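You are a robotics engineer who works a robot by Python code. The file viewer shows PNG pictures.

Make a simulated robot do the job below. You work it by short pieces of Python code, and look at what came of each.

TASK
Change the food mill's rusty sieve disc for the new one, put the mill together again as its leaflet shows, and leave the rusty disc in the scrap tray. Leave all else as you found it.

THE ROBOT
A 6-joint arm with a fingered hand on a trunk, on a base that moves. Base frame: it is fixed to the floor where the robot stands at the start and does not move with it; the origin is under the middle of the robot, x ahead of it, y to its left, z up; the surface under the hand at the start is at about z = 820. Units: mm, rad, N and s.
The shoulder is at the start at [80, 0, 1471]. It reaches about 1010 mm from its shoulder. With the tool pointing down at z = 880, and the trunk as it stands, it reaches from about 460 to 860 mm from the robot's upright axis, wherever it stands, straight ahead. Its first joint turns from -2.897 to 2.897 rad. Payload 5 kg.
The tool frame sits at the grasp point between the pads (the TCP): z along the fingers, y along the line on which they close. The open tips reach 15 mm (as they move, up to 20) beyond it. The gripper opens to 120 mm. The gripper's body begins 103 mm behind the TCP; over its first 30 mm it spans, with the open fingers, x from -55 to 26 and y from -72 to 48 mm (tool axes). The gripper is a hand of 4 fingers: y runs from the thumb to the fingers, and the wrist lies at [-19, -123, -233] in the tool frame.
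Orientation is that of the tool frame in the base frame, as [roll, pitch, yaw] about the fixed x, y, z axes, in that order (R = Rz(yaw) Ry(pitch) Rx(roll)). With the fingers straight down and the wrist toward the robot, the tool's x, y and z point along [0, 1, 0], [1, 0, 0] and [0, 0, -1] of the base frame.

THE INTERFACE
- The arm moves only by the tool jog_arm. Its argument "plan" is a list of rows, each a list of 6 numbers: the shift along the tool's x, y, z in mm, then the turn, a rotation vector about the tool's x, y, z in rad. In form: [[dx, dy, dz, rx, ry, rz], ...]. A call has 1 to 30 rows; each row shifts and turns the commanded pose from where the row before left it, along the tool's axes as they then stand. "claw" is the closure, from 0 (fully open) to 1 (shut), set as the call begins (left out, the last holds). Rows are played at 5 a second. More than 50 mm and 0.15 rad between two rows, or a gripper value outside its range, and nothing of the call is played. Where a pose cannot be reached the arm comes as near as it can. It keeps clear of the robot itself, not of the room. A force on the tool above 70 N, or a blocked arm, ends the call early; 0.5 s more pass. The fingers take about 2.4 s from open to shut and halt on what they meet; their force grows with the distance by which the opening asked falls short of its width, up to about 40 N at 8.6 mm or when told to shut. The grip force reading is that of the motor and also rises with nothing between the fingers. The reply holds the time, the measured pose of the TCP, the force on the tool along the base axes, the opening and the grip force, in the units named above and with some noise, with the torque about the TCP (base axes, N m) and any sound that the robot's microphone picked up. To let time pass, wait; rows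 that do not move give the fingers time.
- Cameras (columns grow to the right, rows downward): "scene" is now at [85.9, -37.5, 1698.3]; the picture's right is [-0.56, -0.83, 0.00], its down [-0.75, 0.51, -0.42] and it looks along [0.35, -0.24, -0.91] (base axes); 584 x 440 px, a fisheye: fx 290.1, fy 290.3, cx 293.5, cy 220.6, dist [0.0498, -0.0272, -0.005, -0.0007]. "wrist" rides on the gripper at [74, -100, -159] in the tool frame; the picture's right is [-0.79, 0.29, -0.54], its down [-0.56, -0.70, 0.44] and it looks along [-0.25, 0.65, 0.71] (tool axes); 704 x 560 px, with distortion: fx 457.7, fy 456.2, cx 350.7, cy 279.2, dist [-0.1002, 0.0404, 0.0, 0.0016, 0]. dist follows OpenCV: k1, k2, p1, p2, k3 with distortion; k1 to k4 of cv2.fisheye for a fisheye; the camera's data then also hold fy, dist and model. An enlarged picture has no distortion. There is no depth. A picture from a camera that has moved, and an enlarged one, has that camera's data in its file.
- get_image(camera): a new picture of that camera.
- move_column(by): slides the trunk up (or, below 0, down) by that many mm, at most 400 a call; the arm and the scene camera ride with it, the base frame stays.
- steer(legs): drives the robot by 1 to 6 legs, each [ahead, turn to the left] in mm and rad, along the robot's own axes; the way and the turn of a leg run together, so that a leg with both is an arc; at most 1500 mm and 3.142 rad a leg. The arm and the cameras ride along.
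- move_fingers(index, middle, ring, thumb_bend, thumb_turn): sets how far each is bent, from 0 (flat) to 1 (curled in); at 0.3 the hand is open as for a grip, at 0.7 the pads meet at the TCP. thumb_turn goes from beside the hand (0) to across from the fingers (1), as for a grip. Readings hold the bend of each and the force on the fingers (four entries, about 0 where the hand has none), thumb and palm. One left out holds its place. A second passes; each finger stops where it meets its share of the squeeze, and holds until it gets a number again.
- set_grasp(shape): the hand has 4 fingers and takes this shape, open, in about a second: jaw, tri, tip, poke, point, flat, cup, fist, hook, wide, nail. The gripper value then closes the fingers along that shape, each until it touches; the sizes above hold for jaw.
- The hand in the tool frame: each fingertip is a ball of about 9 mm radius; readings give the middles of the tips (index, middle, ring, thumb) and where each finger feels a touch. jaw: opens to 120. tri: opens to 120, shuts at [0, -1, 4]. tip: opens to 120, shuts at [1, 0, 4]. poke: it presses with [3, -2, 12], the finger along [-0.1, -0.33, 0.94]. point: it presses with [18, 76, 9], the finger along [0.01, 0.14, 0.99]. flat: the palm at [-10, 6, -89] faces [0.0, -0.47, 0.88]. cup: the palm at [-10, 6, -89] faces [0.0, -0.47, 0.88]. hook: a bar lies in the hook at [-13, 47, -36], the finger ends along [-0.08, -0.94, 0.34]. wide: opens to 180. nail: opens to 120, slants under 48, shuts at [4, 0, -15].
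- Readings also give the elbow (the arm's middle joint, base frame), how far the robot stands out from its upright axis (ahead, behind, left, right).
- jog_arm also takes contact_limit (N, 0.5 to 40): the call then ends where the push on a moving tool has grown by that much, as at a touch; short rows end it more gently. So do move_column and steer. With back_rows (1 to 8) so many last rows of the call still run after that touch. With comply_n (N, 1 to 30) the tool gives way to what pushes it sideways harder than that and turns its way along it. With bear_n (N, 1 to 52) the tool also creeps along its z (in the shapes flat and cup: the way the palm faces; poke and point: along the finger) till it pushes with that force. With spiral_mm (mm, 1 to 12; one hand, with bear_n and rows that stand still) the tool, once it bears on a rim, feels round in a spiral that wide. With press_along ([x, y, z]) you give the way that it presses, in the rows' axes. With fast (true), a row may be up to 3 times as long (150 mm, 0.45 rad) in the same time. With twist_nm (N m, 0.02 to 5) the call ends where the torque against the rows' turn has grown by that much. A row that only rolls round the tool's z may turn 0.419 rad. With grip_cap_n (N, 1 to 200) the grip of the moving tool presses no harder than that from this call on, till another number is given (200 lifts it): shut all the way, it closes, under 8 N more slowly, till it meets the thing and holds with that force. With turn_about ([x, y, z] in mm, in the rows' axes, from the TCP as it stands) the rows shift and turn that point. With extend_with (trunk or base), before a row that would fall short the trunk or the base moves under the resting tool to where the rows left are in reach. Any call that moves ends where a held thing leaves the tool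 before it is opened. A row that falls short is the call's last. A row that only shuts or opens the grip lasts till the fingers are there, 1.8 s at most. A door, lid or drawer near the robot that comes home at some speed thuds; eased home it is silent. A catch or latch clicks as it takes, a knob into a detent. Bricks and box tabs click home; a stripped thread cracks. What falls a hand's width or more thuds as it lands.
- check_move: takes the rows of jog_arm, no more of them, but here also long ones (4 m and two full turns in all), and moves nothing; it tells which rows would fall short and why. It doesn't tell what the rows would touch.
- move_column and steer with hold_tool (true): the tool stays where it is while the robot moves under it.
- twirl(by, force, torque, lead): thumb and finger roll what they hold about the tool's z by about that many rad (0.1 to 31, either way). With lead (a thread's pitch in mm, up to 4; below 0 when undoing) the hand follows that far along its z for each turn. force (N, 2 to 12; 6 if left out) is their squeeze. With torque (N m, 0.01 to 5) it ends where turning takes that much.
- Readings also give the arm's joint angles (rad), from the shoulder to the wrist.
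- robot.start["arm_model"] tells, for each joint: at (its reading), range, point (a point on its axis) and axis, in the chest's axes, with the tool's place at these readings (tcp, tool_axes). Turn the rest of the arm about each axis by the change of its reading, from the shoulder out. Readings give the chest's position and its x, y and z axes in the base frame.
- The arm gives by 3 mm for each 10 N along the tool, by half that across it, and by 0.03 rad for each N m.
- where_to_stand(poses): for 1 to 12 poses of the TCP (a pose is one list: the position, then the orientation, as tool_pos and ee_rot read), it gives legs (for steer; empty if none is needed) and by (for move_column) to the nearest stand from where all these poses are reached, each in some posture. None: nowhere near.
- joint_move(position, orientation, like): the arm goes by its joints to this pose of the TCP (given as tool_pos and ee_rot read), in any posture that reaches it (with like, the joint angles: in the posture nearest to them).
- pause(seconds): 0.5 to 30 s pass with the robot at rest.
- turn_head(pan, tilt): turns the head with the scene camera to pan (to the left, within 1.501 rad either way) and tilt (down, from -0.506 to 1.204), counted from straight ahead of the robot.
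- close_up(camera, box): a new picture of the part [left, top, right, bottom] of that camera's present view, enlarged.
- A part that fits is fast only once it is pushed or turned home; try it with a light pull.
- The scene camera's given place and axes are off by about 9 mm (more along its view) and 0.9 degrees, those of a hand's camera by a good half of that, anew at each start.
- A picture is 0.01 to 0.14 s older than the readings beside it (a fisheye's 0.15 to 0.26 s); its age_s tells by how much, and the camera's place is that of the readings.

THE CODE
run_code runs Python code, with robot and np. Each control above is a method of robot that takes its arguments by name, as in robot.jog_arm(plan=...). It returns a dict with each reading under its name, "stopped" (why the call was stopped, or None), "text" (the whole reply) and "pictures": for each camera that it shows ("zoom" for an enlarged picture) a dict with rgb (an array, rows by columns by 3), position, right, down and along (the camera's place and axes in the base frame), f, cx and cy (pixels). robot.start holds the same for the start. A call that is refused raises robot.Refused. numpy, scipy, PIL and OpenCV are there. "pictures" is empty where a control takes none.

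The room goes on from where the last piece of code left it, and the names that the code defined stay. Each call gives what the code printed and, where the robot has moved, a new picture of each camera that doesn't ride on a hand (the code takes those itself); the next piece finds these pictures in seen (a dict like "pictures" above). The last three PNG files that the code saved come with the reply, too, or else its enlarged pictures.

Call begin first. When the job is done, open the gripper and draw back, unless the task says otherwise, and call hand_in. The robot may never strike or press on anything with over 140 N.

Request:
begin()

```text
The code runs in /workdir/runs/start0.
clock: 0.0
tool_pos: [642.0, 315.3, 1075.8]
ee_rot: [-3.141, 0.0, 1.571]
force: [0.5, -0.3, 0.1]
moment: [-0.01, 0.0, 0.04]
width: 119.5
finger_force: 0.0
shape: jaw
bend: [0.3, 0.3, 0.3, 0.3, 0.97]
finger forces: [0.0, 0.0, 0.1, 0.0, 0.0, 0.0]
fingertips: [[8.8, 67.9, 4.5], [-14.5, 69.2, 4.4], [-35.9, 68.9, -0.2], [0.9, -68.9, 2.1]]
joint angles: [-0.595, 0.515, 0.0, 1.702, -0.346, -1.653, 0.466]
elbow: [274.2, 131.4, 1135.8]
trunk travel left (down, up): [-750.0, 90.0]
robot x, y, heading: [3.0, -1.0, 0.001]
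stands out: [733.0, 296.0, 407.0, 338.0]
chest position: [0.0, 0.3, 1469.6]
chest axes: [[1.0, 0.0, -0.0001], [0.0, 1.0, -0.0001], [0.0001, 0.0001, 1.0]]
head pan, tilt: [-0.593, 1.136]
at 0 s; pictures: scene
```

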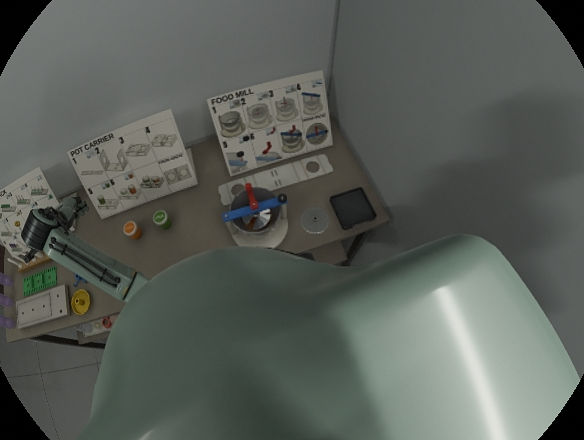

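```python
import numpy as np
from PIL import Image
print(robot.start.keys())
print(robot.start['arm_model'])
def save(p,name,scale=1):
    im=Image.fromarray(p['rgb'])
    if scale!=1: im=im.resize((int(im.width*scale),int(im.height*scale)),Image.LANCZOS)
    im.save(name)
r=robot.close_up(camera='scene',box=[200,65,340,180]); save(r['pictures']['zoom'],'a.png')
print(r['text']); print({k:v for k,v in r['pictures']['zoom'].items() if k!='rgb'})
r=robot.close_up(camera='scene',box=[210,150,390,280]); save(r['pictures']['zoom'],'b.png')
r=robot.get_image(camera='wrist'); save(r['pictures']['wrist'],'c.png')
print({k:v for k,v in r['pictures']['wrist'].items() if k!='rgb'})
```

```text
dict_keys(['stopped', 'text', 'clock', 'tool_pos', 'ee_rot', 'force', 'moment', 'width', 'finger_force', 'shape', 'bend', 'finger forces', 'fingertips', 'joint angles', 'elbow', 'trunk travel left (down, up)', 'robot x, y, heading', 'stands out', 'chest position', 'chest axes', 'head pan, tilt', 'pictures', 'arm_model'])
{'at': [-0.59533, 0.51452, 0.0, 1.70117, -0.34523, -1.65283, 0.46635], 'range': [[-2.86234, 2.86234], [-1.15192, 2.16421], [0.0, 0.0], [0.03491, 2.56563], [-2.86234, 2.86234], [-2.00713, 2.00713], [-3.00197, 3.00197]], 'point': [[79.9, -0.2, 105.1], [79.9, -0.2, 0.1], [129.6, 33.6, -106.2], [273.7, 131.1, -335.3], [364.9, 192.9, -300.8], [517.8, 296.5, -161.8], [560.0, 296.5, -217.7]], 'axis': [[0.0001, 0.0001, -1.0], [0.5608, -0.828, 0.0], [0.0, 0.0, 0.0], [0.5608, -0.828, 0.0], [0.6616, 0.4481, 0.6012], [0.3593, -0.8932, 0.2703], [0.6018, 0.0003, -0.7987]], 'slides': [False, False, False, False, False, False, False], 'tcp': [640.7, 316.0, -394.8], 'tool_axes': [[-0.0001, 1.0, 0.0003], [1.0, 0.0001, -0.0001], [-0.0001, 0.0003, -1.0]]}
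3.72 times; it has an f, cx and cy of its own
{'position': array([  85.9,  -37.5, 1698.3]), 'right': array([-5.596e-01, -8.287e-01,  1.000e-04]), 'down': array([-0.7518,  0.5076, -0.4208]), 'along': array([ 0.3487, -0.2356, -0.9071]), 'f': 1078.5, 'cx': 393.5, 'cy': 695.1, 'age_s': 0.228}
{'position': array([ 540.6,  389.5, 1234.8]), 'right': array([ 0.2883, -0.7891,  0.5423]), 'down': array([-0.7003, -0.56  , -0.4427]), 'along': array([ 0.653 , -0.2522, -0.7141]), 'f': 457.7, 'cx': 350.7, 'cy': 279.2, 'fy': 456.2, 'dist': array([-0.1002,  0.0404,  0.    ,  0.0016,  0.    ]), 'model': 'radial', 'age_s': 0.038}
at 0 s; pictures: a.png, b.png, c.png
```

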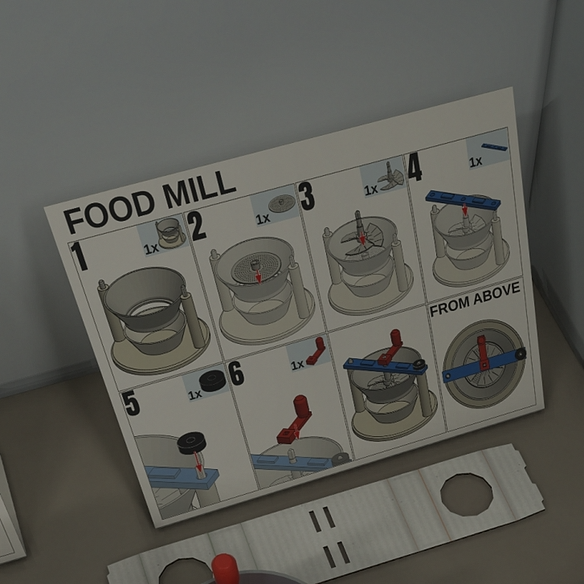

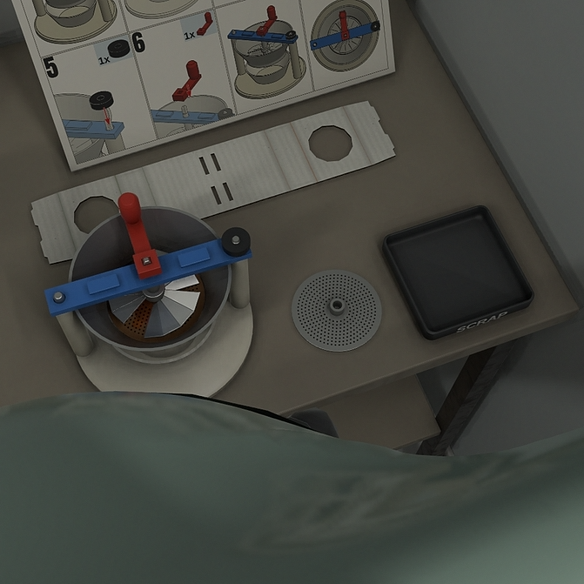

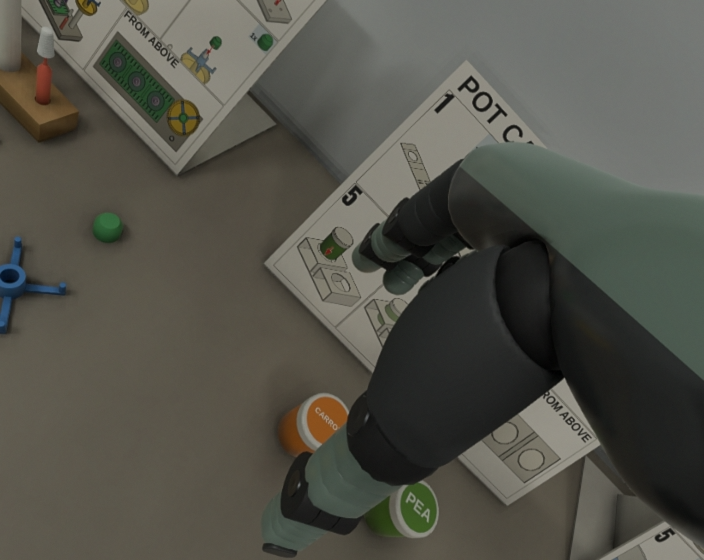

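```python
r=robot.close_up(camera='scene',box=[210,85,275,150]); save(r['pictures']['zoom'],'a.png',1.6)
r=robot.close_up(camera='scene',box=[268,80,335,155]); save(r['pictures']['zoom'],'b.png',1.6)
r=robot.close_up(camera='scene',box=[215,175,295,255]); save(r['pictures']['zoom'],'c.png',1.6)
```

```text
at 0 s; pictures: a.png, b.png, c.png
```

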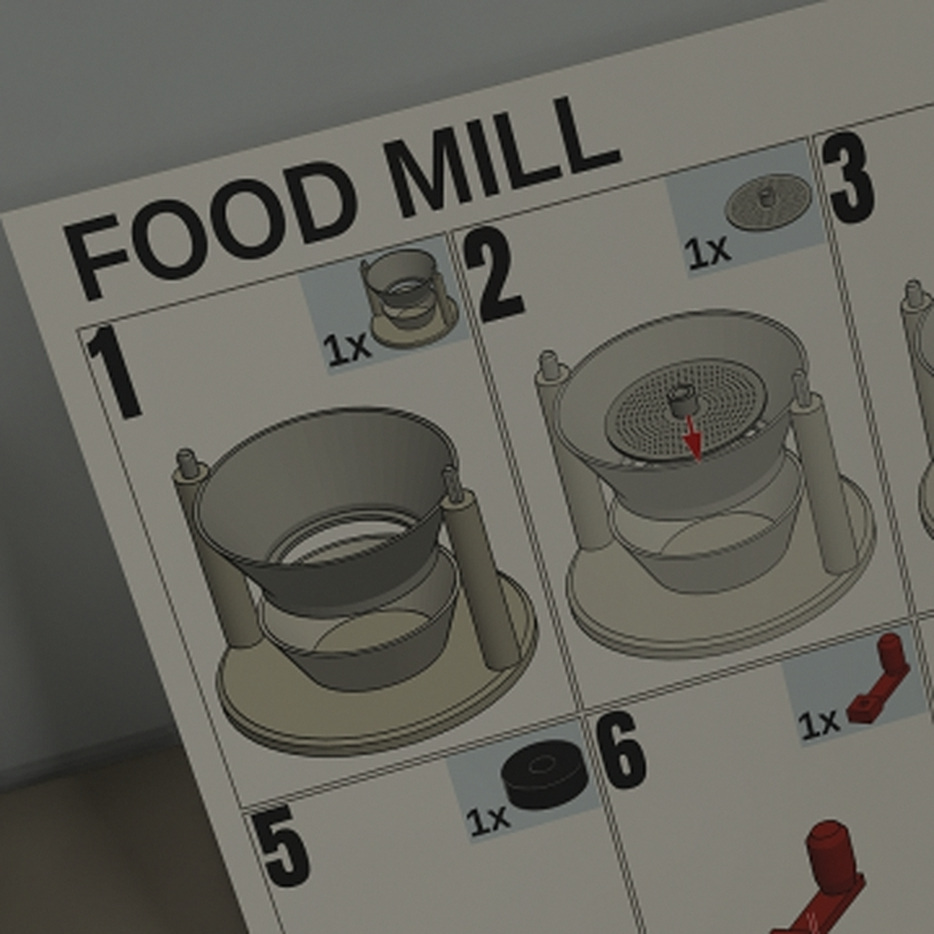

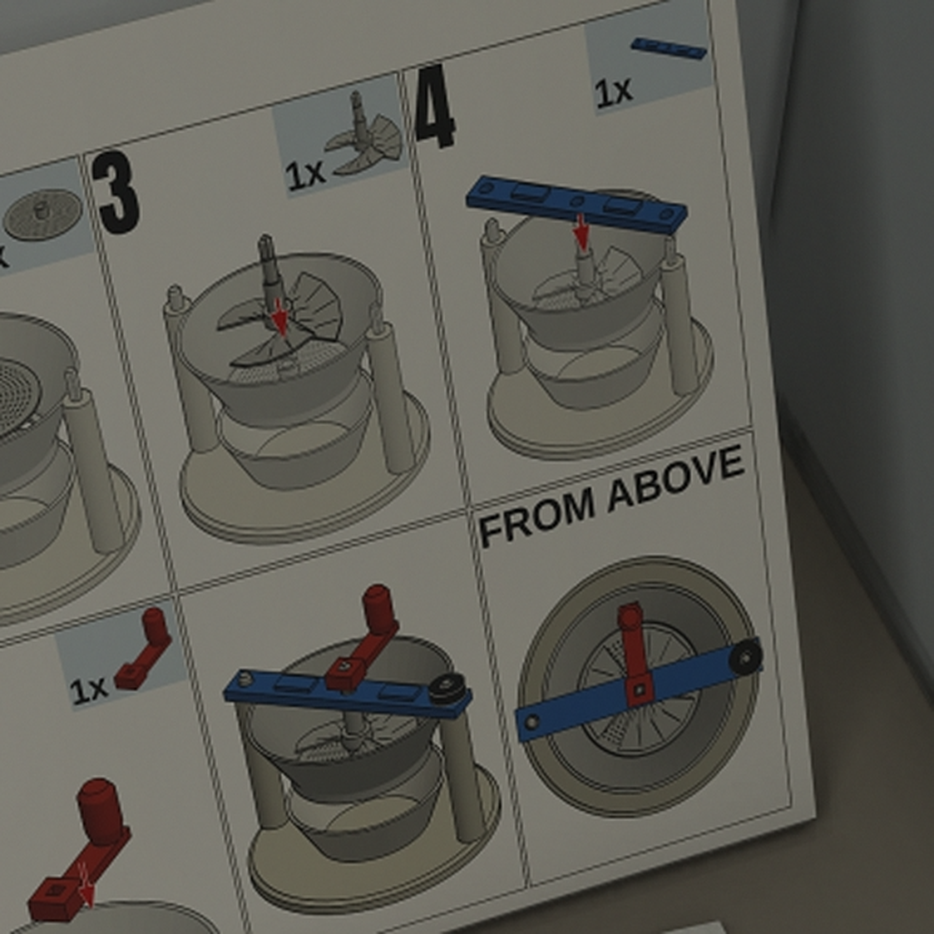

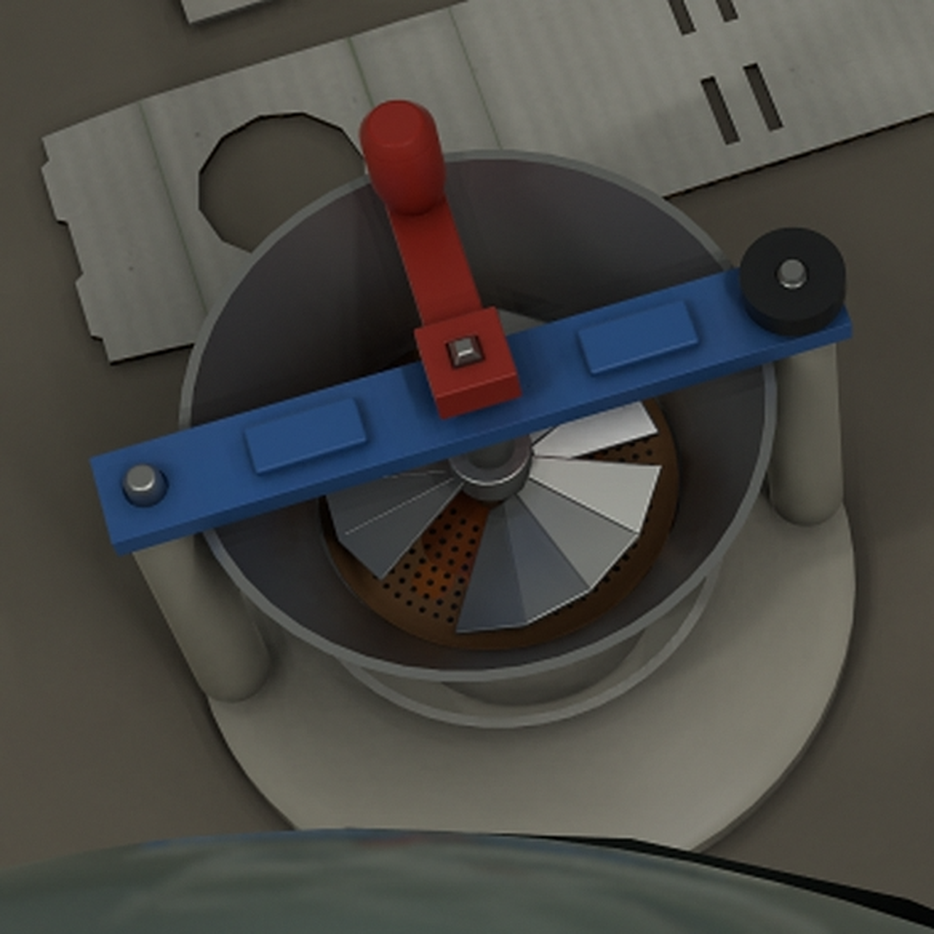

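```python
import cv2
from scipy.spatial.transform import Rotation as Rot
np.set_printoptions(precision=2,suppress=True,linewidth=160)
def ray(p,u,v):
    f=p['f']; fy=p.get('fy',f)
    K=np.array([[f,0,p['cx']],[0,fy,p['cy']],[0,0,1.]])
    pt=np.array([[[u,v]]],float)
    m=p.get('model')
    if 'dist' in p and p['dist'] is not None and m=='radial':
        x,y=cv2.undistortPointsIter(pt,K,np.array(p['dist'],float),None,None,(3,100,1e-10))[0,0]
    elif 'dist' in p and p['dist'] is not None and m is not None:
        x,y=cv2.fisheye.undistortPoints(pt,K,np.array(p['dist'],float))[0,0]
    else:
        x,y=(u-p['cx'])/f,(v-p['cy'])/fy
    d=x*np.array(p['right'])+y*np.array(p['down'])+np.array(p['along'])
    return np.array(p['position'],float),d/np.linalg.norm(d)
def onz(p,u,v,z):
    o,d=ray(p,u,v); return o+d*(z-o[2])/d[2]
def proj(p,P):
    P=np.atleast_2d(np.array(P,float))-np.array(p['position'])
    C=np.stack([P@np.array(p['right']),P@np.array(p['down']),P@np.array(p['along'])],1)
    f=p['f']; fy=p.get('fy',f)
    K=np.array([[f,0,p['cx']],[0,fy,p['cy']],[0,0,1.]])
    m=p.get('model')
    if m=='radial':
        return cv2.projectPoints(C,np.zeros(3),np.zeros(3),K,np.array(p['dist'],float))[0][:,0]
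    if m is not None and 'dist' in p:
        return cv2.fisheye.projectPoints(C[None],np.zeros(3),np.zeros(3),K,np.array(p['dist'],float))[0][0]
    return np.stack([C[:,0]/C[:,2]*f+p['cx'],C[:,1]/C[:,2]*fy+p['cy']],1)
def tri(rays):
    A=np.zeros((3,3));b=np.zeros(3)
    for o,d in rays:
        M=np.eye(3)-np.outer(d,d);A+=M;b+=M@o
    X=np.linalg.solve(A,b)
    return X,[float(np.linalg.norm(np.cross(X-o,d))) for o,d in rays]
S0=robot.start['pictures']['scene']
print({k:v for k,v in S0.items() if k!='rgb'})
for n,(u,v) in dict(newdisc=(315,220),tray=(353,208),trayc1=(330,197),trayc2=(362,188),trayc3=(376,217),trayc4=(345,229),basefront=(262,249),carrot=(133,232),pea=(163,222),tabcorner=(393,218),tabfront=(300,252),tabfront2=(10,341),leafL=(229,177),leafR=(333,146),card1=(219,188),card2=(326,154),card3=(333,171),card4=(224,204)).items():
    print(n,onz(S0,u,v,820))
Z0=r['pictures']['zoom']
for n,(u,v) in dict(pinL=(142,478),pinR=(792,270),ctr=(465,347),knob=(398,125)).items():
    print(n,[onz(Z0,u/1.6,v/1.6,z) for z in (920,950,980)])
```

```text
{'position': array([  85.9,  -37.5, 1698.3]), 'right': array([-0.56, -0.83,  0.  ]), 'down': array([-0.75,  0.51, -0.42]), 'along': array([ 0.35, -0.24, -0.91]), 'f': 290.1, 'cx': 293.5, 'cy': 220.6, 'fy': 290.3, 'dist': array([ 0.05, -0.03, -0.01, -0.  ]), 'model': 'fisheye', 'age_s': 0.228}
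newdisc [ 385.11 -326.48  820.  ]
tray [ 348.34 -462.56  820.  ]
trayc1 [ 427.44 -422.04  820.  ]
trayc2 [ 392.72 -541.98  820.  ]
trayc3 [ 276.14 -508.26  820.  ]
trayc4 [ 302.26 -390.26  820.  ]
basefront [ 396.87 -125.56  820.  ]
carrot [709.34 238.45 820.  ]
pea [677.38 120.09 820.  ]
tabcorner [ 238.58 -557.3   820.  ]
tabfront [ 320.52 -221.07  820.  ]
tabfront2 [ 625.21 1014.23  820.  ]
leafL [ 701.97 -168.12  820.  ]
leafR [ 602.79 -572.38  820.  ]
card1 [ 681.22 -115.43  820.  ]
card2 [ 586.1  -524.99  820.  ]
card3 [ 508.81 -498.57  820.  ]
card4 [ 612.18 -100.29  820.  ]
pinL [array([512.08, -80.07, 920.  ]), array([495.66, -78.43, 950.  ]), array([479.23, -76.79, 980.  ])]
pinR [array([ 468.96, -255.65,  920.  ]), array([ 454.2 , -247.24,  950.  ]), array([ 439.43, -238.83,  980.  ])]
ctr [array([ 498.16, -170.27,  920.  ]), array([ 482.27, -165.15,  950.  ]), array([ 466.38, -160.03,  980.  ])]
knob [array([ 568.32, -190.47,  920.  ]), array([ 549.73, -184.58,  950.  ]), array([ 531.13, -178.68,  980.  ])]
at 0 s; pictures: none, as the robot has not moved
```

```python
LAST=dict(robot.start)
def upd(r):
    global LAST
    if 'tool_pos' in r: LAST=r
    return r
def pos(): return np.array(LAST['tool_pos'],float)
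def rot(): return Rot.from_euler('xyz',LAST['ee_rot'])
def Rdown(h,pitch=0,roll=0):
    # h: heading of tool +y in base frame; pitch about tool x, roll about tool y
    M=np.array([[-np.sin(h),np.cos(h),0],[np.cos(h),np.sin(h),0],[0,0,-1]]).T
    return Rot.from_matrix(M)*Rot.from_rotvec([pitch,0,0])*Rot.from_rotvec([0,roll,0])
def rows_to(P,R,step=40,ang=0.12,p0=None,R0=None,n=None):
    p0=pos() if p0 is None else np.array(p0,float); R0=rot() if R0 is None else R0
    P=np.array(P,float); w=(R0.inv()*R).as_rotvec()
    if n is None: n=max(1,int(np.ceil(max(np.linalg.norm(P-p0)/step,np.linalg.norm(w)/ang))))
    rows=[];Rc=R0
    for i in range(n):
        d=Rc.inv().apply((P-p0)/n); rows.append([float(x) for x in list(d)+list(w/n)])
        Rc=Rc*Rot.from_rotvec(w/n)
    return rows
def brief(r,tag=''):
    print(tag,'t',r.get('clock'),'pos',r.get('tool_pos'),'rot',r.get('ee_rot'),'F',r.get('force'),'M',r.get('moment'),'w',r.get('width'),'ff',r.get('finger_force'),'stopped',r.get('stopped'))
def goto(P,R=None,step=40,ang=0.12,quiet=False,**kw):
    R=rot() if R is None else R
    rows=rows_to(P,R,step,ang)
    while rows:
        r=upd(robot.jog_arm(plan=rows[:30],**kw)); rows=rows[30:]
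        if r['stopped']: break
    if not quiet or r['stopped']: brief(r,'goto')
    return r
def chk(P,R,p0=None,R0=None):
    r=robot.check_move(plan=rows_to(P,R,n=8)); print(r['text'])
def wimg(name=None,scale=1):
    r=robot.get_image(camera='wrist'); p=r['pictures']['wrist']; 
    p['tp']=pos(); p['tR']=rot()
    if name: save(p,name,scale)
    return p
print(Rdown(0).as_euler('xyz'))
for h in (-0.243,0,0.6,-0.9,1.3,-1.8):
    print('h',h); chk([480,-165,1100],Rdown(h))
r=robot.where_to_stand(poses=[[480,-165,950]+list(Rdown(-0.243).as_euler('xyz')),[385,-326,830]+list(Rdown(-0.243).as_euler('xyz')),[348,-462,830]+list(Rdown(-0.243).as_euler('xyz'))]);print(r['text'])
```

```text
[3.14 0.   1.57]
h -0.243
every row is in reach
fingertips at the last pose, as now bent (base frame): [[547.0, -173.0, 1096.0], [543.0, -194.0, 1095.0], [537.0, -216.0, 1100.0], [412.0, -148.0, 1098.0]]
h 0
every row is in reach
fingertips at the last pose, as now bent (base frame): [[546.0, -156.0, 1096.0], [547.0, -178.0, 1095.0], [548.0, -200.0, 1100.0], [409.0, -164.0, 1098.0]]
h 0.6
would fall short: row 7, 8 (row 7: joint 5 at its end (1 is at the shoulder); short by 11.0 mm and 0.017 rad; the last pose is in reach with the trunk moved by 50.0 mm; with extend_with the robot looks for a place from which the rows are in reach)
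fingertips at the last pose, as now bent (base frame): [[531.0, -119.0, 1096.0], [544.0, -137.0, 1095.0], [556.0, -155.0, 1100.0], [422.0, -203.0, 1098.0]]
h -0.9
every row is in reach
fingertips at the last pose, as now bent (base frame): [[527.0, -212.0, 1096.0], [511.0, -227.0, 1095.0], [493.0, -241.0, 1100.0], [436.0, -110.0, 1098.0]]
h 1.3
would fall short: row 6, 7, 8 (row 6: joint 5 at its end (1 is at the shoulder); short by 50.0 mm and 0.14 rad; no clear posture reaches the last pose from here; with extend_with the robot looks for a place from which the rows are in reach)
fingertips at the last pose, as now bent (base frame): [[489.0, -97.0, 1096.0], [511.0, -101.0, 1095.0], [532.0, -107.0, 1100.0], [460.0, -231.0, 1098.0]]
h -1.8
would fall short: row 4, 5, 6, 7, 8 (row 4: joint 5 at its end (1 is at the shoulder); short by 30.0 mm and 0.122 rad; no clear posture reaches the last pose from here; it does with the tool turned by [-0.122, -0.506, 0.0] rad about the base axes; with extend_with the robot looks for a place from which the rows are in reach)
fingertips at the last pose, as now bent (base frame): [[471.0, -232.0, 1096.0], [449.0, -228.0, 1095.0], [428.0, -223.0, 1100.0], [494.0, -97.0, 1098.0]]
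legs: []
by: -100.0
at 0 s; pictures: scene
```

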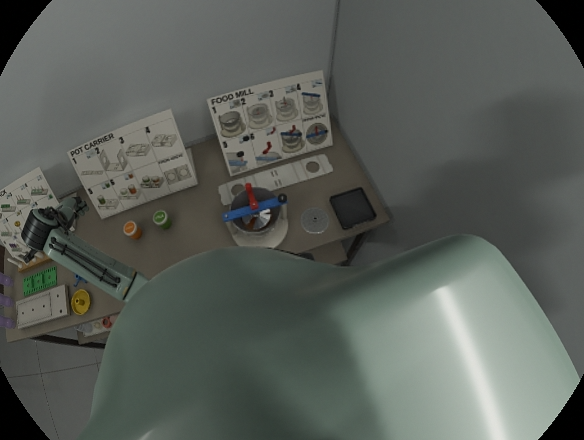

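```python
AM=robot.start['arm_model']
q_at=np.array(AM['at']); qrange=np.array(AM['range']); PT=np.array(AM['point']); AX=np.array(AM['axis'])
T0=np.array(AM['tcp']); TA=np.array(AM['tool_axes']).T
def fk(q,full=False):
    R=np.eye(3);t=np.zeros(3);pts=[]
    for i in range(7):
        pts.append(R@PT[i]+t)
        if i==2: continue
        a=AX[i]/np.linalg.norm(AX[i]);Ri=Rot.from_rotvec(a*(q[i]-q_at[i])).as_matrix()
        t=t+R@(PT[i]-Ri@PT[i]);R=R@Ri
    if full: return R@T0+t,R@TA,np.array(pts)
    return R@T0+t,R@TA
from scipy.optimize import least_squares
idx=[0,1,3,4,5,6]
def ik(P,R,chest=None,head=None,q0=None):
    chest=np.array(LAST['chest position']) if chest is None else np.array(chest,float)
    head=LAST['robot x, y, heading'][2] if head is None else head
    Rc=Rot.from_euler('z',head)
    Pc=Rc.inv().apply(np.array(P,float)-chest);Rm=(Rc.inv()*R).as_matrix()
    q0=np.array(LAST['joint angles']) if q0 is None else np.array(q0)
    def f(x):
        q=np.zeros(7);q[idx]=x;p,r=fk(q)
        return np.r_[p-Pc,200*Rot.from_matrix(r.T@Rm).as_rotvec()]
    s=least_squares(f,np.clip(q0[idx],qrange[idx,0]+1e-3,qrange[idx,1]-1e-3),bounds=(qrange[idx,0],qrange[idx,1]))
    q=np.zeros(7);q[idx]=s.x
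    pts=Rc.apply(fk(q,True)[2])+chest
    return q,np.linalg.norm(s.fun),pts
print(qrange)
for name,P in dict(millhi=[480,-165,1100],mill=[480,-165,960],millin=[480,-165,900],disc=[385,-326,835],tray=[348,-462,835],free=[520,30,835]).items():
  for cz in (1470,1370):
    out=[]
    for h in (-1.8,-1.4,-1.0,-0.6,-0.243,0.2,0.6,1.0,1.33):
        q,e,pts=ik(P,Rdown(h),chest=[0,0,cz])
        out.append('%.2f:%s'%(h,'ok(q4=%.2f,q6=%.2f)'%(q[3],q[5]) if e<1 else 'X'))
    print(name,cz,' '.join(out))
```

```text
[[-2.86  2.86]
 [-1.15  2.16]
 [ 0.    0.  ]
 [ 0.03  2.57]
 [-2.86  2.86]
 [-2.01  2.01]
 [-3.    3.  ]]
millhi 1470 -1.80:X -1.40:X -1.00:ok(q4=2.39,q6=-2.00) -0.60:ok(q4=2.43,q6=-1.92) -0.24:ok(q4=2.41,q6=-1.92) 0.20:ok(q4=2.31,q6=-2.00) 0.60:X 1.00:X 1.33:X
millhi 1370 -1.80:X -1.40:X -1.00:X -0.60:X -0.24:X 0.20:X 0.60:X 1.00:X 1.33:X
mill 1470 -1.80:X -1.40:ok(q4=2.05,q6=-1.80) -1.00:ok(q4=2.15,q6=-1.58) -0.60:ok(q4=2.19,q6=-1.45) -0.24:ok(q4=2.17,q6=-1.45) 0.20:ok(q4=2.08,q6=-1.60) 0.60:ok(q4=1.95,q6=-1.79) 1.00:ok(q4=1.80,q6=-1.98) 1.33:X
mill 1370 -1.80:X -1.40:X -1.00:ok(q4=2.33,q6=-1.88) -0.60:ok(q4=2.38,q6=-1.78) -0.24:ok(q4=2.36,q6=-1.78) 0.20:ok(q4=2.26,q6=-1.88) 0.60:X 1.00:X 1.33:X
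millin 1470 -1.80:ok(q4=1.78,q6=-1.89) -1.40:ok(q4=1.92,q6=-1.65) -1.00:ok(q4=2.01,q6=-1.42) -0.60:ok(q4=2.05,q6=-1.26) -0.24:ok(q4=2.03,q6=-1.27) 0.20:ok(q4=1.95,q6=-1.44) 0.60:ok(q4=1.82,q6=-1.65) 1.00:ok(q4=1.67,q6=-1.85) 1.33:ok(q4=1.55,q6=-2.00)
millin 1370 -1.80:X -1.40:ok(q4=2.13,q6=-1.90) -1.00:ok(q4=2.23,q6=-1.70) -0.60:ok(q4=2.27,q6=-1.58) -0.24:ok(q4=2.25,q6=-1.58) 0.20:ok(q4=2.16,q6=-1.71) 0.60:ok(q4=2.03,q6=-1.89) 1.00:X 1.33:X
disc 1470 -1.80:ok(q4=1.72,q6=-1.47) -1.40:ok(q4=1.81,q6=-1.23) -1.00:ok(q4=1.85,q6=-1.07) -0.60:ok(q4=1.82,q6=-1.10) -0.24:ok(q4=1.74,q6=-1.26) 0.20:ok(q4=1.60,q6=-1.50) 0.60:ok(q4=1.44,q6=-1.71) 1.00:ok(q4=1.27,q6=-1.87) 1.33:ok(q4=1.14,q6=-1.98)
disc 1370 -1.80:ok(q4=1.97,q6=-1.71) -1.40:ok(q4=2.07,q6=-1.50) -1.00:ok(q4=2.10,q6=-1.37) -0.60:ok(q4=2.07,q6=-1.39) -0.24:ok(q4=2.00,q6=-1.52) 0.20:ok(q4=1.85,q6=-1.74) 0.60:ok(q4=1.70,q6=-1.93) 1.00:X 1.33:X
tray 1470 -1.80:ok(q4=1.53,q6=-1.28) -1.40:ok(q4=1.61,q6=-1.10) -1.00:ok(q4=1.61,q6=-1.04) -0.60:ok(q4=1.53,q6=-1.15) -0.24:ok(q4=1.41,q6=-1.31) 0.20:ok(q4=1.19,q6=-1.52) 0.60:ok(q4=0.94,q6=-1.66) 1.00:ok(q4=0.62,q6=-1.73) 1.33:X
tray 1370 -1.80:ok(q4=1.79,q6=-1.53) -1.40:ok(q4=1.86,q6=-1.38) -1.00:ok(q4=1.86,q6=-1.33) -0.60:ok(q4=1.79,q6=-1.41) -0.24:ok(q4=1.67,q6=-1.55) 0.20:ok(q4=1.47,q6=-1.75) 0.60:ok(q4=1.26,q6=-1.91) 1.00:X 1.33:X
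free 1470 -1.80:ok(q4=1.40,q6=-1.95) -1.40:ok(q4=1.57,q6=-1.77) -1.00:ok(q4=1.71,q6=-1.53) -0.60:ok(q4=1.81,q6=-1.28) -0.24:ok(q4=1.85,q6=-1.10) 0.20:ok(q4=1.84,q6=-1.08) 0.60:ok(q4=1.77,q6=-1.24) 1.00:ok(q4=1.65,q6=-1.46) 1.33:ok(q4=1.52,q6=-1.63)
free 1370 -1.80:X -1.40:ok(q4=1.82,q6=-1.99) -1.00:ok(q4=1.96,q6=-1.77) -0.60:ok(q4=2.06,q6=-1.54) -0.24:ok(q4=2.11,q6=-1.39) 0.20:ok(q4=2.10,q6=-1.37) 0.60:ok(q4=2.02,q6=-1.50) 1.00:ok(q4=1.90,q6=-1.70) 1.33:ok(q4=1.78,q6=-1.86)
at 0 s; pictures: none, as the robot has not moved
```

```python
r=upd(robot.move_column(by=80)); brief(r); print(r['chest position'])
H=-0.243
goto([560,0,1155],Rdown(H))
W1=wimg('a.png',1.5)
goto([500,-190,1140],Rdown(H))
W2=wimg('b.png',1.5)
print(LAST['text'])
```

```text
t 1.5 pos [640.9, 316.8, 1154.9] rot [-3.141, 0.0, 1.571] F [-0.2, 0.4, -0.3] M [-0.01, -0.01, 0.02] w 119.9 ff 0.1 stopped None
[0.1, -0.7, 1550.3]
goto t 3.8 pos [559.7, 0.0, 1154.6] rot [-3.14, 0.0, 1.327] F [-0.2, 0.0, -0.2] M [-0.01, -0.01, 0.02] w 119.9 ff 0.0 stopped None
goto t 5.4 pos [501.0, -188.7, 1142.0] rot [-3.14, 0.002, 1.327] F [-0.1, 0.7, 0.5] M [0.02, 0.04, -0.03] w 119.9 ff 0.1 stopped None
clock: 5.4
tool_pos: [501.0, -188.7, 1142.0]
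ee_rot: [-3.14, 0.002, 1.327]
force: [-0.1, 0.7, 0.5]
moment: [0.02, 0.04, -0.03]
width: 119.9
finger_force: 0.1
shape: jaw
bend: [0.3, 0.3, 0.3, 0.3, 0.97]
finger forces: [0.1, 0.0, 0.1, 0.1, 0.1, 0.0]
fingertips: [[8.8, 67.9, 4.5], [-14.5, 69.2, 4.4], [-35.9, 68.9, -0.2], [0.9, -68.9, 2.1]]
joint angles: [0.541, 0.12, 0.0, 2.276, 0.18, -1.772, -0.204]
elbow: [153.3, -47.5, 1151.3]
joints allow a turn about the tool's z of: [1.047, -0.873]
trunk travel left (down, up): [-830.0, 10.0]
robot x, y, heading: [3.0, -1.0, 0.001]
stands out: [589.0, 296.0, 338.0, 338.0]
chest position: [-0.2, 0.5, 1550.2]
chest axes: [[1.0, 0.0, -0.0002], [0.0, 1.0, -0.0005], [0.0002, 0.0005, 1.0]]
head pan, tilt: [-0.593, 1.136]
at 5 s; pictures: scene, a.png, b.png
```

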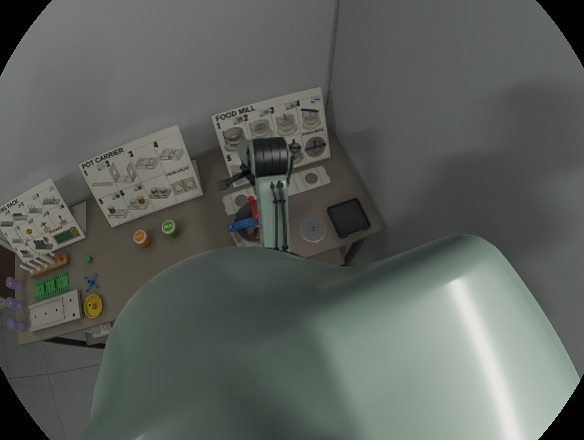

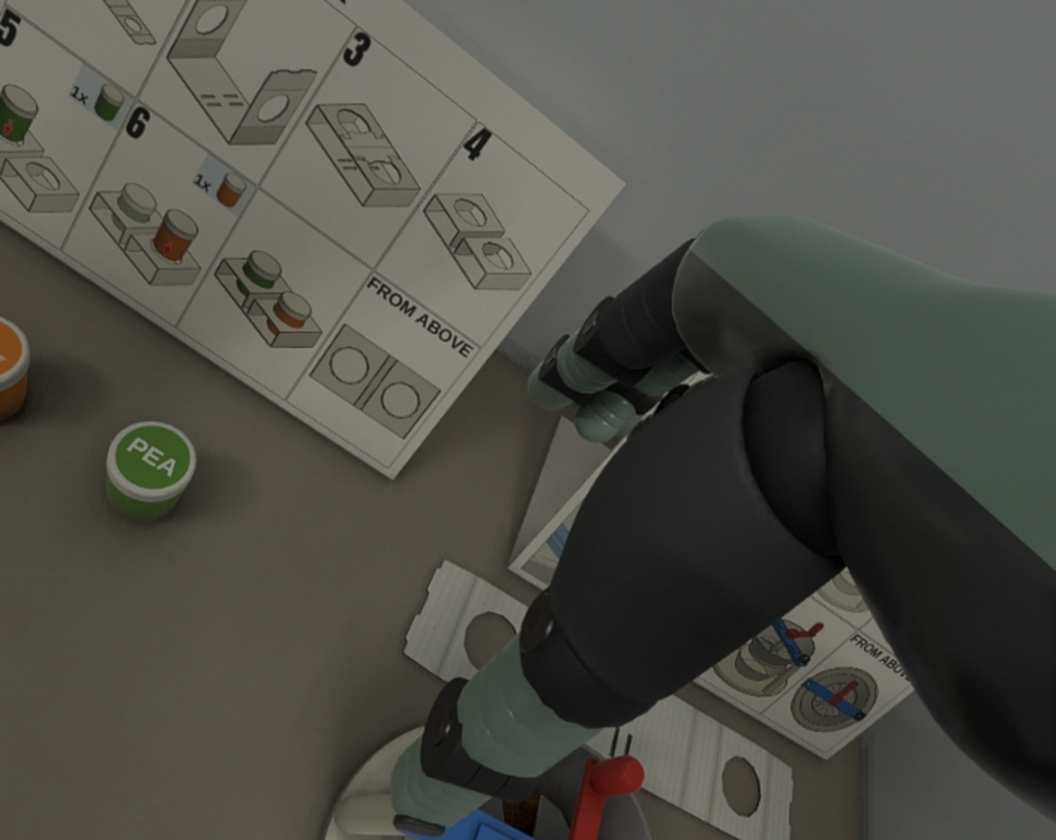

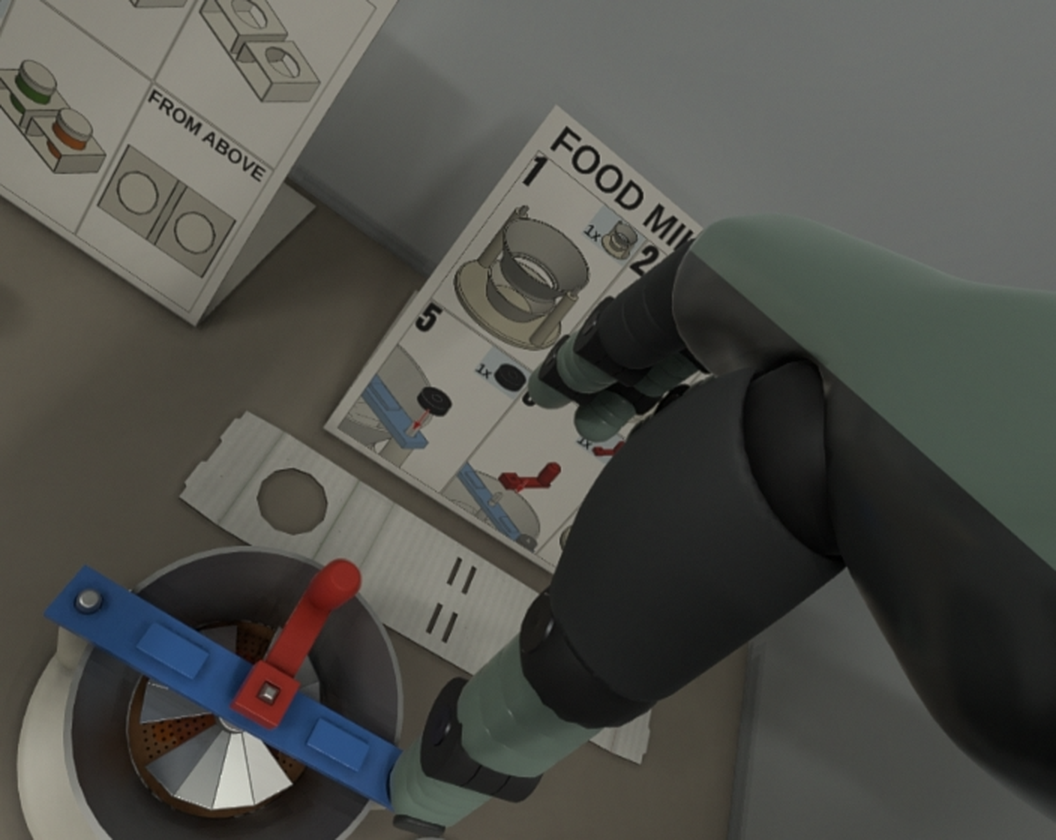

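```python
for n,a,b in [('pinL',(142,478),(88,599)),('ctr',(465,347),(268,692)),('knob',(398,125),(344,577))]:
    print(n,tri([ray(Z0,a[0]/1.6,a[1]/1.6),ray(W2,b[0]/1.5,b[1]/1.5)]))
def reach(P,R):
    q,e,pts=ik(P,R); print(np.array(P),'err %.1f'%e,q,'elbow',pts[3]); return e<1
for P in ([440,-260,1120],[480,-330,1120],[400,-380,1080]): reach(P,Rdown(H))
goto([440,-260,1120],Rdown(H))
W3=wimg('a.png',1.5)
goto([480,-340,1120],Rdown(H))
W4=wimg('b.png',1.5)
```

```text
pinL (array([511.68, -77.84, 922.21]), [2.241587262100458, 2.2415872621005217])
ctr (array([ 487.26, -167.27,  940.81]), [0.5458437251573763, 0.545843725157421])
knob (array([ 550.36, -186.47,  950.7 ]), [2.1111818855286053, 2.1111818855285733])
[ 440 -260 1120] err 0.0 [ 0.81  0.08  0.    2.25  0.34 -1.75 -0.41] elbow [ 128.12  -50.65 1147.38]
[ 480 -330 1120] err 0.0 [ 0.86  0.25  0.    2.02  0.36 -1.71 -0.46] elbow [ 169.22 -103.07 1164.85]
[ 400 -380 1080] err 0.0 [ 1.08  0.19  0.    1.97  0.47 -1.68 -0.67] elbow [ 133.17 -100.13 1157.46]
goto t 6.6 pos [442.3, -260.8, 1119.8] rot [3.14, -0.006, 1.327] F [-0.5, 0.0, 0.4] M [-0.01, 0.0, 0.0] w 119.9 ff 0.0 stopped None
goto t 7.8 pos [477.3, -343.9, 1121.3] rot [3.141, 0.005, 1.33] F [0.4, -0.4, 0.4] M [0.01, -0.03, 0.0] w 119.9 ff 0.2 stopped None
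at 8 s; pictures: scene, a.png, b.png
```

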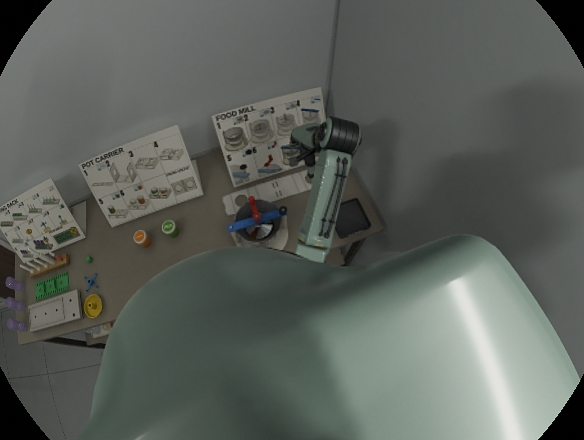

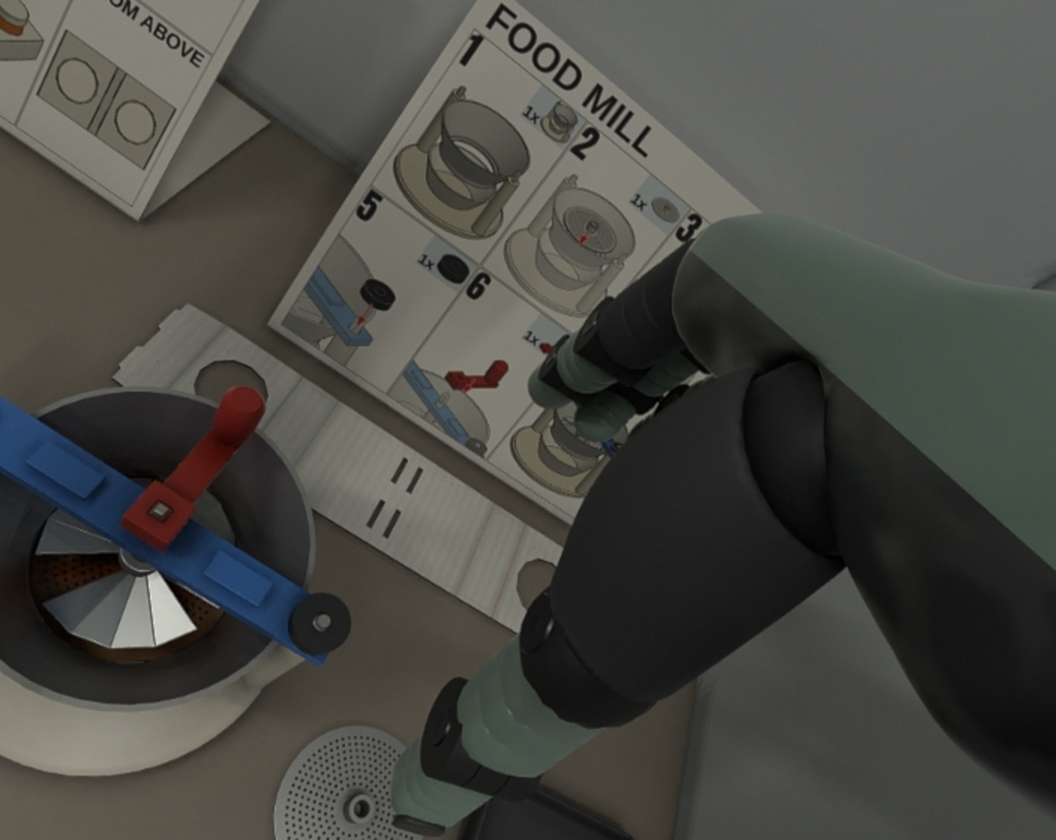

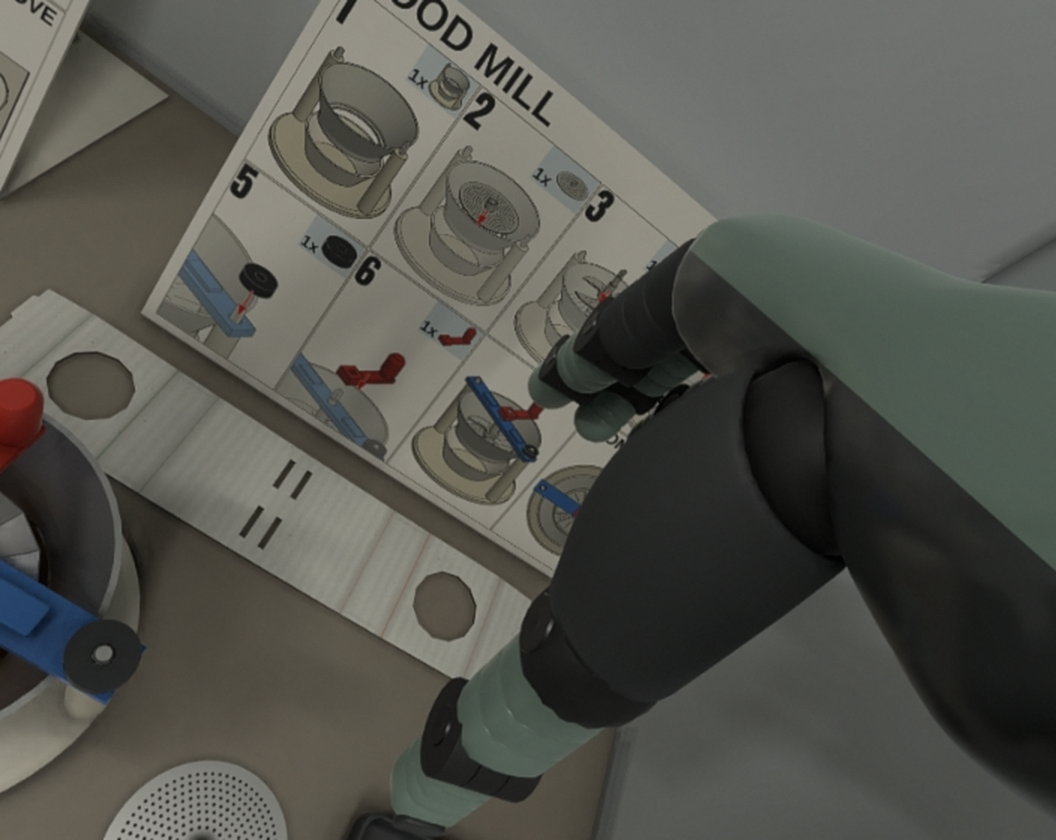

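```python
for i in range(4):
    r=upd(robot.pause(seconds=0.5)); brief(r)
r=robot.close_up(camera='wrist',box=[90,100,260,270]); save(r['pictures']['zoom'],'a.png',1.3)
r=robot.close_up(camera='wrist',box=[185,190,375,350]); save(r['pictures']['zoom'],'b.png',1.3)
r=robot.close_up(camera='wrist',box=[165,20,375,220]); save(r['pictures']['zoom'],'c.png',1.3)
```

```text
 t 8.3 pos [477.6, -344.0, 1121.0] rot [3.141, 0.005, 1.328] F [0.3, -0.5, -0.2] M [-0.02, -0.02, -0.02] w 119.9 ff 0.0 stopped None
 t 8.8 pos [477.6, -344.0, 1121.0] rot [3.141, 0.005, 1.328] F [-0.3, 0.5, 0.6] M [-0.02, -0.02, -0.01] w 119.9 ff 0.1 stopped None
 t 9.3 pos [477.6, -344.0, 1121.0] rot [3.141, 0.005, 1.328] F [-0.4, -0.3, 0.5] M [0.02, 0.02, -0.03] w 119.9 ff 0.1 stopped None
 t 9.8 pos [477.6, -343.9, 1121.0] rot [3.141, 0.005, 1.328] F [0.4, -0.4, -0.8] M [-0.03, -0.01, 0.02] w 119.9 ff 0.1 stopped None
at 10 s; pictures: scene, a.png, b.png, c.png
```

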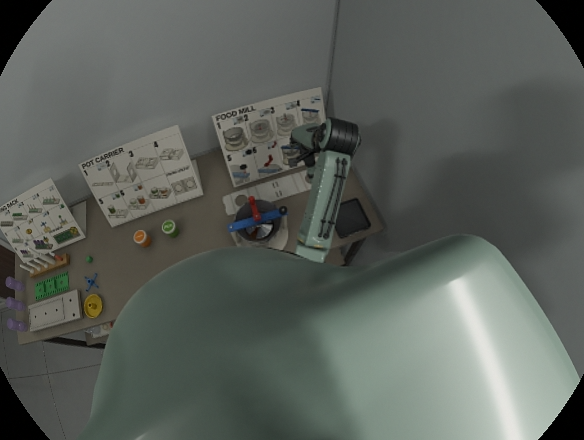

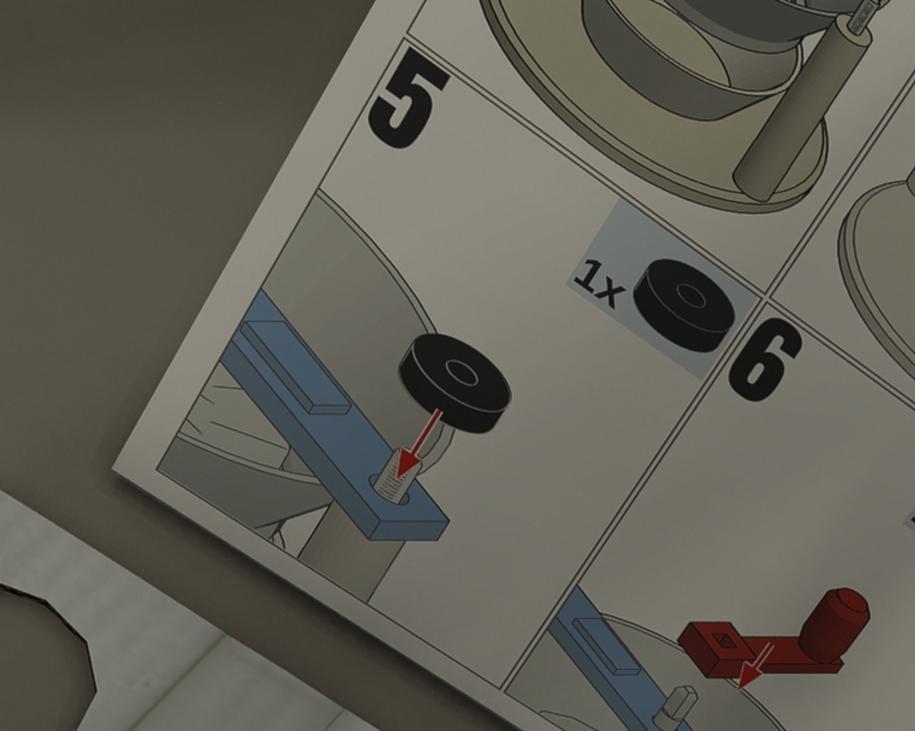

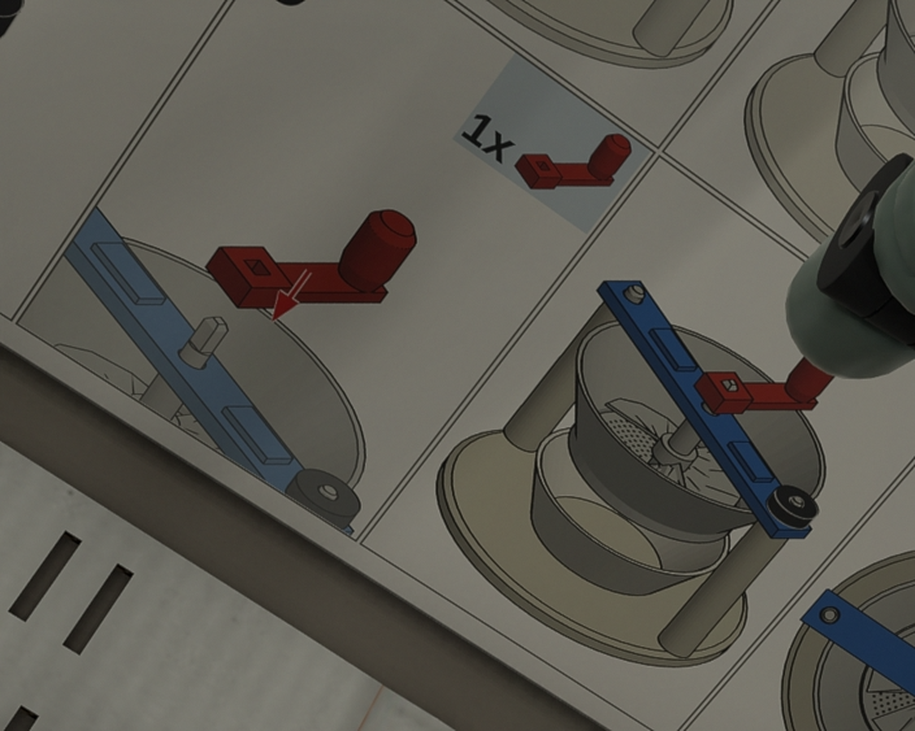

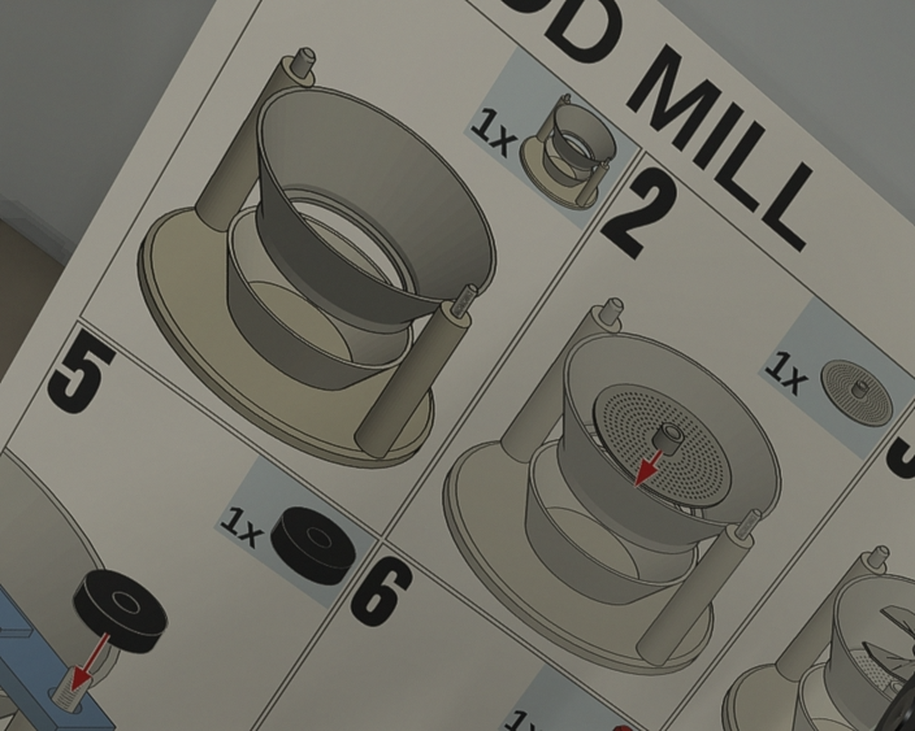

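```python
def goto(P,R=None,step=40,ang=0.12,quiet=False,fine=0,tol=0.5,**kw):
    R=rot() if R is None else R
    rows=rows_to(P,R,step,ang)
    while rows:
        r=upd(robot.jog_arm(plan=rows[:30],**kw)); rows=rows[30:]
        if r['stopped']: break
    k=0
    while k<fine and not r['stopped']:
        e=np.linalg.norm(np.array(P)-pos()); ea=np.linalg.norm((rot().inv()*R).as_rotvec())
        if e<tol and ea<0.004: break
        kw2={a:b for a,b in kw.items() if a in('contact_limit',)}
        r=upd(robot.jog_arm(plan=rows_to(P,R,step,ang)+[[0]*6],**kw2)); k+=1
    if not quiet or r['stopped']: brief(r,'goto(%d)'%k)
    return r
cands=[([420,-260,1070],Rdown(H)),([440,-260,1070],Rdown(-0.95)),([400,-400,1030],Rdown(-1.2)),([360,-420,1010],Rdown(H)),([440,-330,1060],Rdown(0.25)),([430,-230,1060],Rdown(H,0.25)),([450,-250,1070],Rdown(H,-0.3)),([450,-250,1070],Rdown(H,0,0.3)),([450,-250,1070],Rdown(H,0,-0.3)),([470,-130,1060],Rdown(0.5)),([500,-30,1050],Rdown(-0.9))]
for P,R in cands: reach(P,R); print('   tool z',R.apply([0,0,1]))
```

```text
[ 420 -260 1070] err 0.0 [ 0.86 -0.03  0.    2.2   0.35 -1.62 -0.5 ] elbow [  98.21  -20.74 1142.75]
   tool z [ 0.  0. -1.]
[ 440 -260 1070] err 0.0 [ 0.56 -0.04  0.    2.22 -0.23 -1.56  0.32] elbow [  97.11  -10.41 1142.3 ]
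   tool z [ 0.  0. -1.]
[ 400 -400 1030] err 0.0 [ 0.85  0.07  0.    1.96 -0.21 -1.42  0.32] elbow [ 124.74  -50.62 1147.48]
   tool z [ 0.  0. -1.]
[ 360 -420 1010] err 0.0 [ 1.21  0.17  0.    1.77  0.52 -1.54 -0.87] elbow [ 118.18 -100.05 1156.18]
   tool z [ 0.  0. -1.]
[ 440 -330 1060] err 0.0 [ 1.    0.24  0.    1.83  0.62 -1.78 -1.02] elbow [ 153.33 -112.98 1164.76]
   tool z [ 0.  0. -1.]
[ 430 -230 1060] err 0.0 [ 0.69  0.08  0.    2.12  0.17 -1.83 -0.37] elbow [ 135.31  -45.04 1148.13]
   tool z [-0.24  0.06 -0.97]
[ 450 -250 1070] err 0.0 [ 0.88 -0.17  0.    2.19  0.54 -1.23 -0.61] elbow [  59.42   25.29 1143.05]
   tool z [ 0.29 -0.07 -0.96]
[ 450 -250 1070] err 0.0 [ 0.93  0.08  0.    2.03  0.6  -1.68 -0.38] elbow [ 121.85  -55.4  1147.8 ]
   tool z [ 0.07  0.29 -0.96]
[ 450 -250 1070] err 0.0 [ 0.58 -0.07  0.    2.23 -0.02 -1.46 -0.44] elbow [  88.2    -5.01 1141.91]
   tool z [-0.07 -0.29 -0.96]
[ 470 -130 1060] err 0.0 [ 0.62  0.03  0.    2.11  0.58 -1.77 -0.89] elbow [ 119.8   -27.82 1144.73]
   tool z [ 0.  0. -1.]
[ 500  -30 1050] err 0.0 [-0.16 -0.04  0.    2.15 -0.56 -1.73  0.86] elbow [ 100.59    3.84 1142.33]
   tool z [ 0.  0. -1.]
at 10 s; pictures: none, as the robot has not moved
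```

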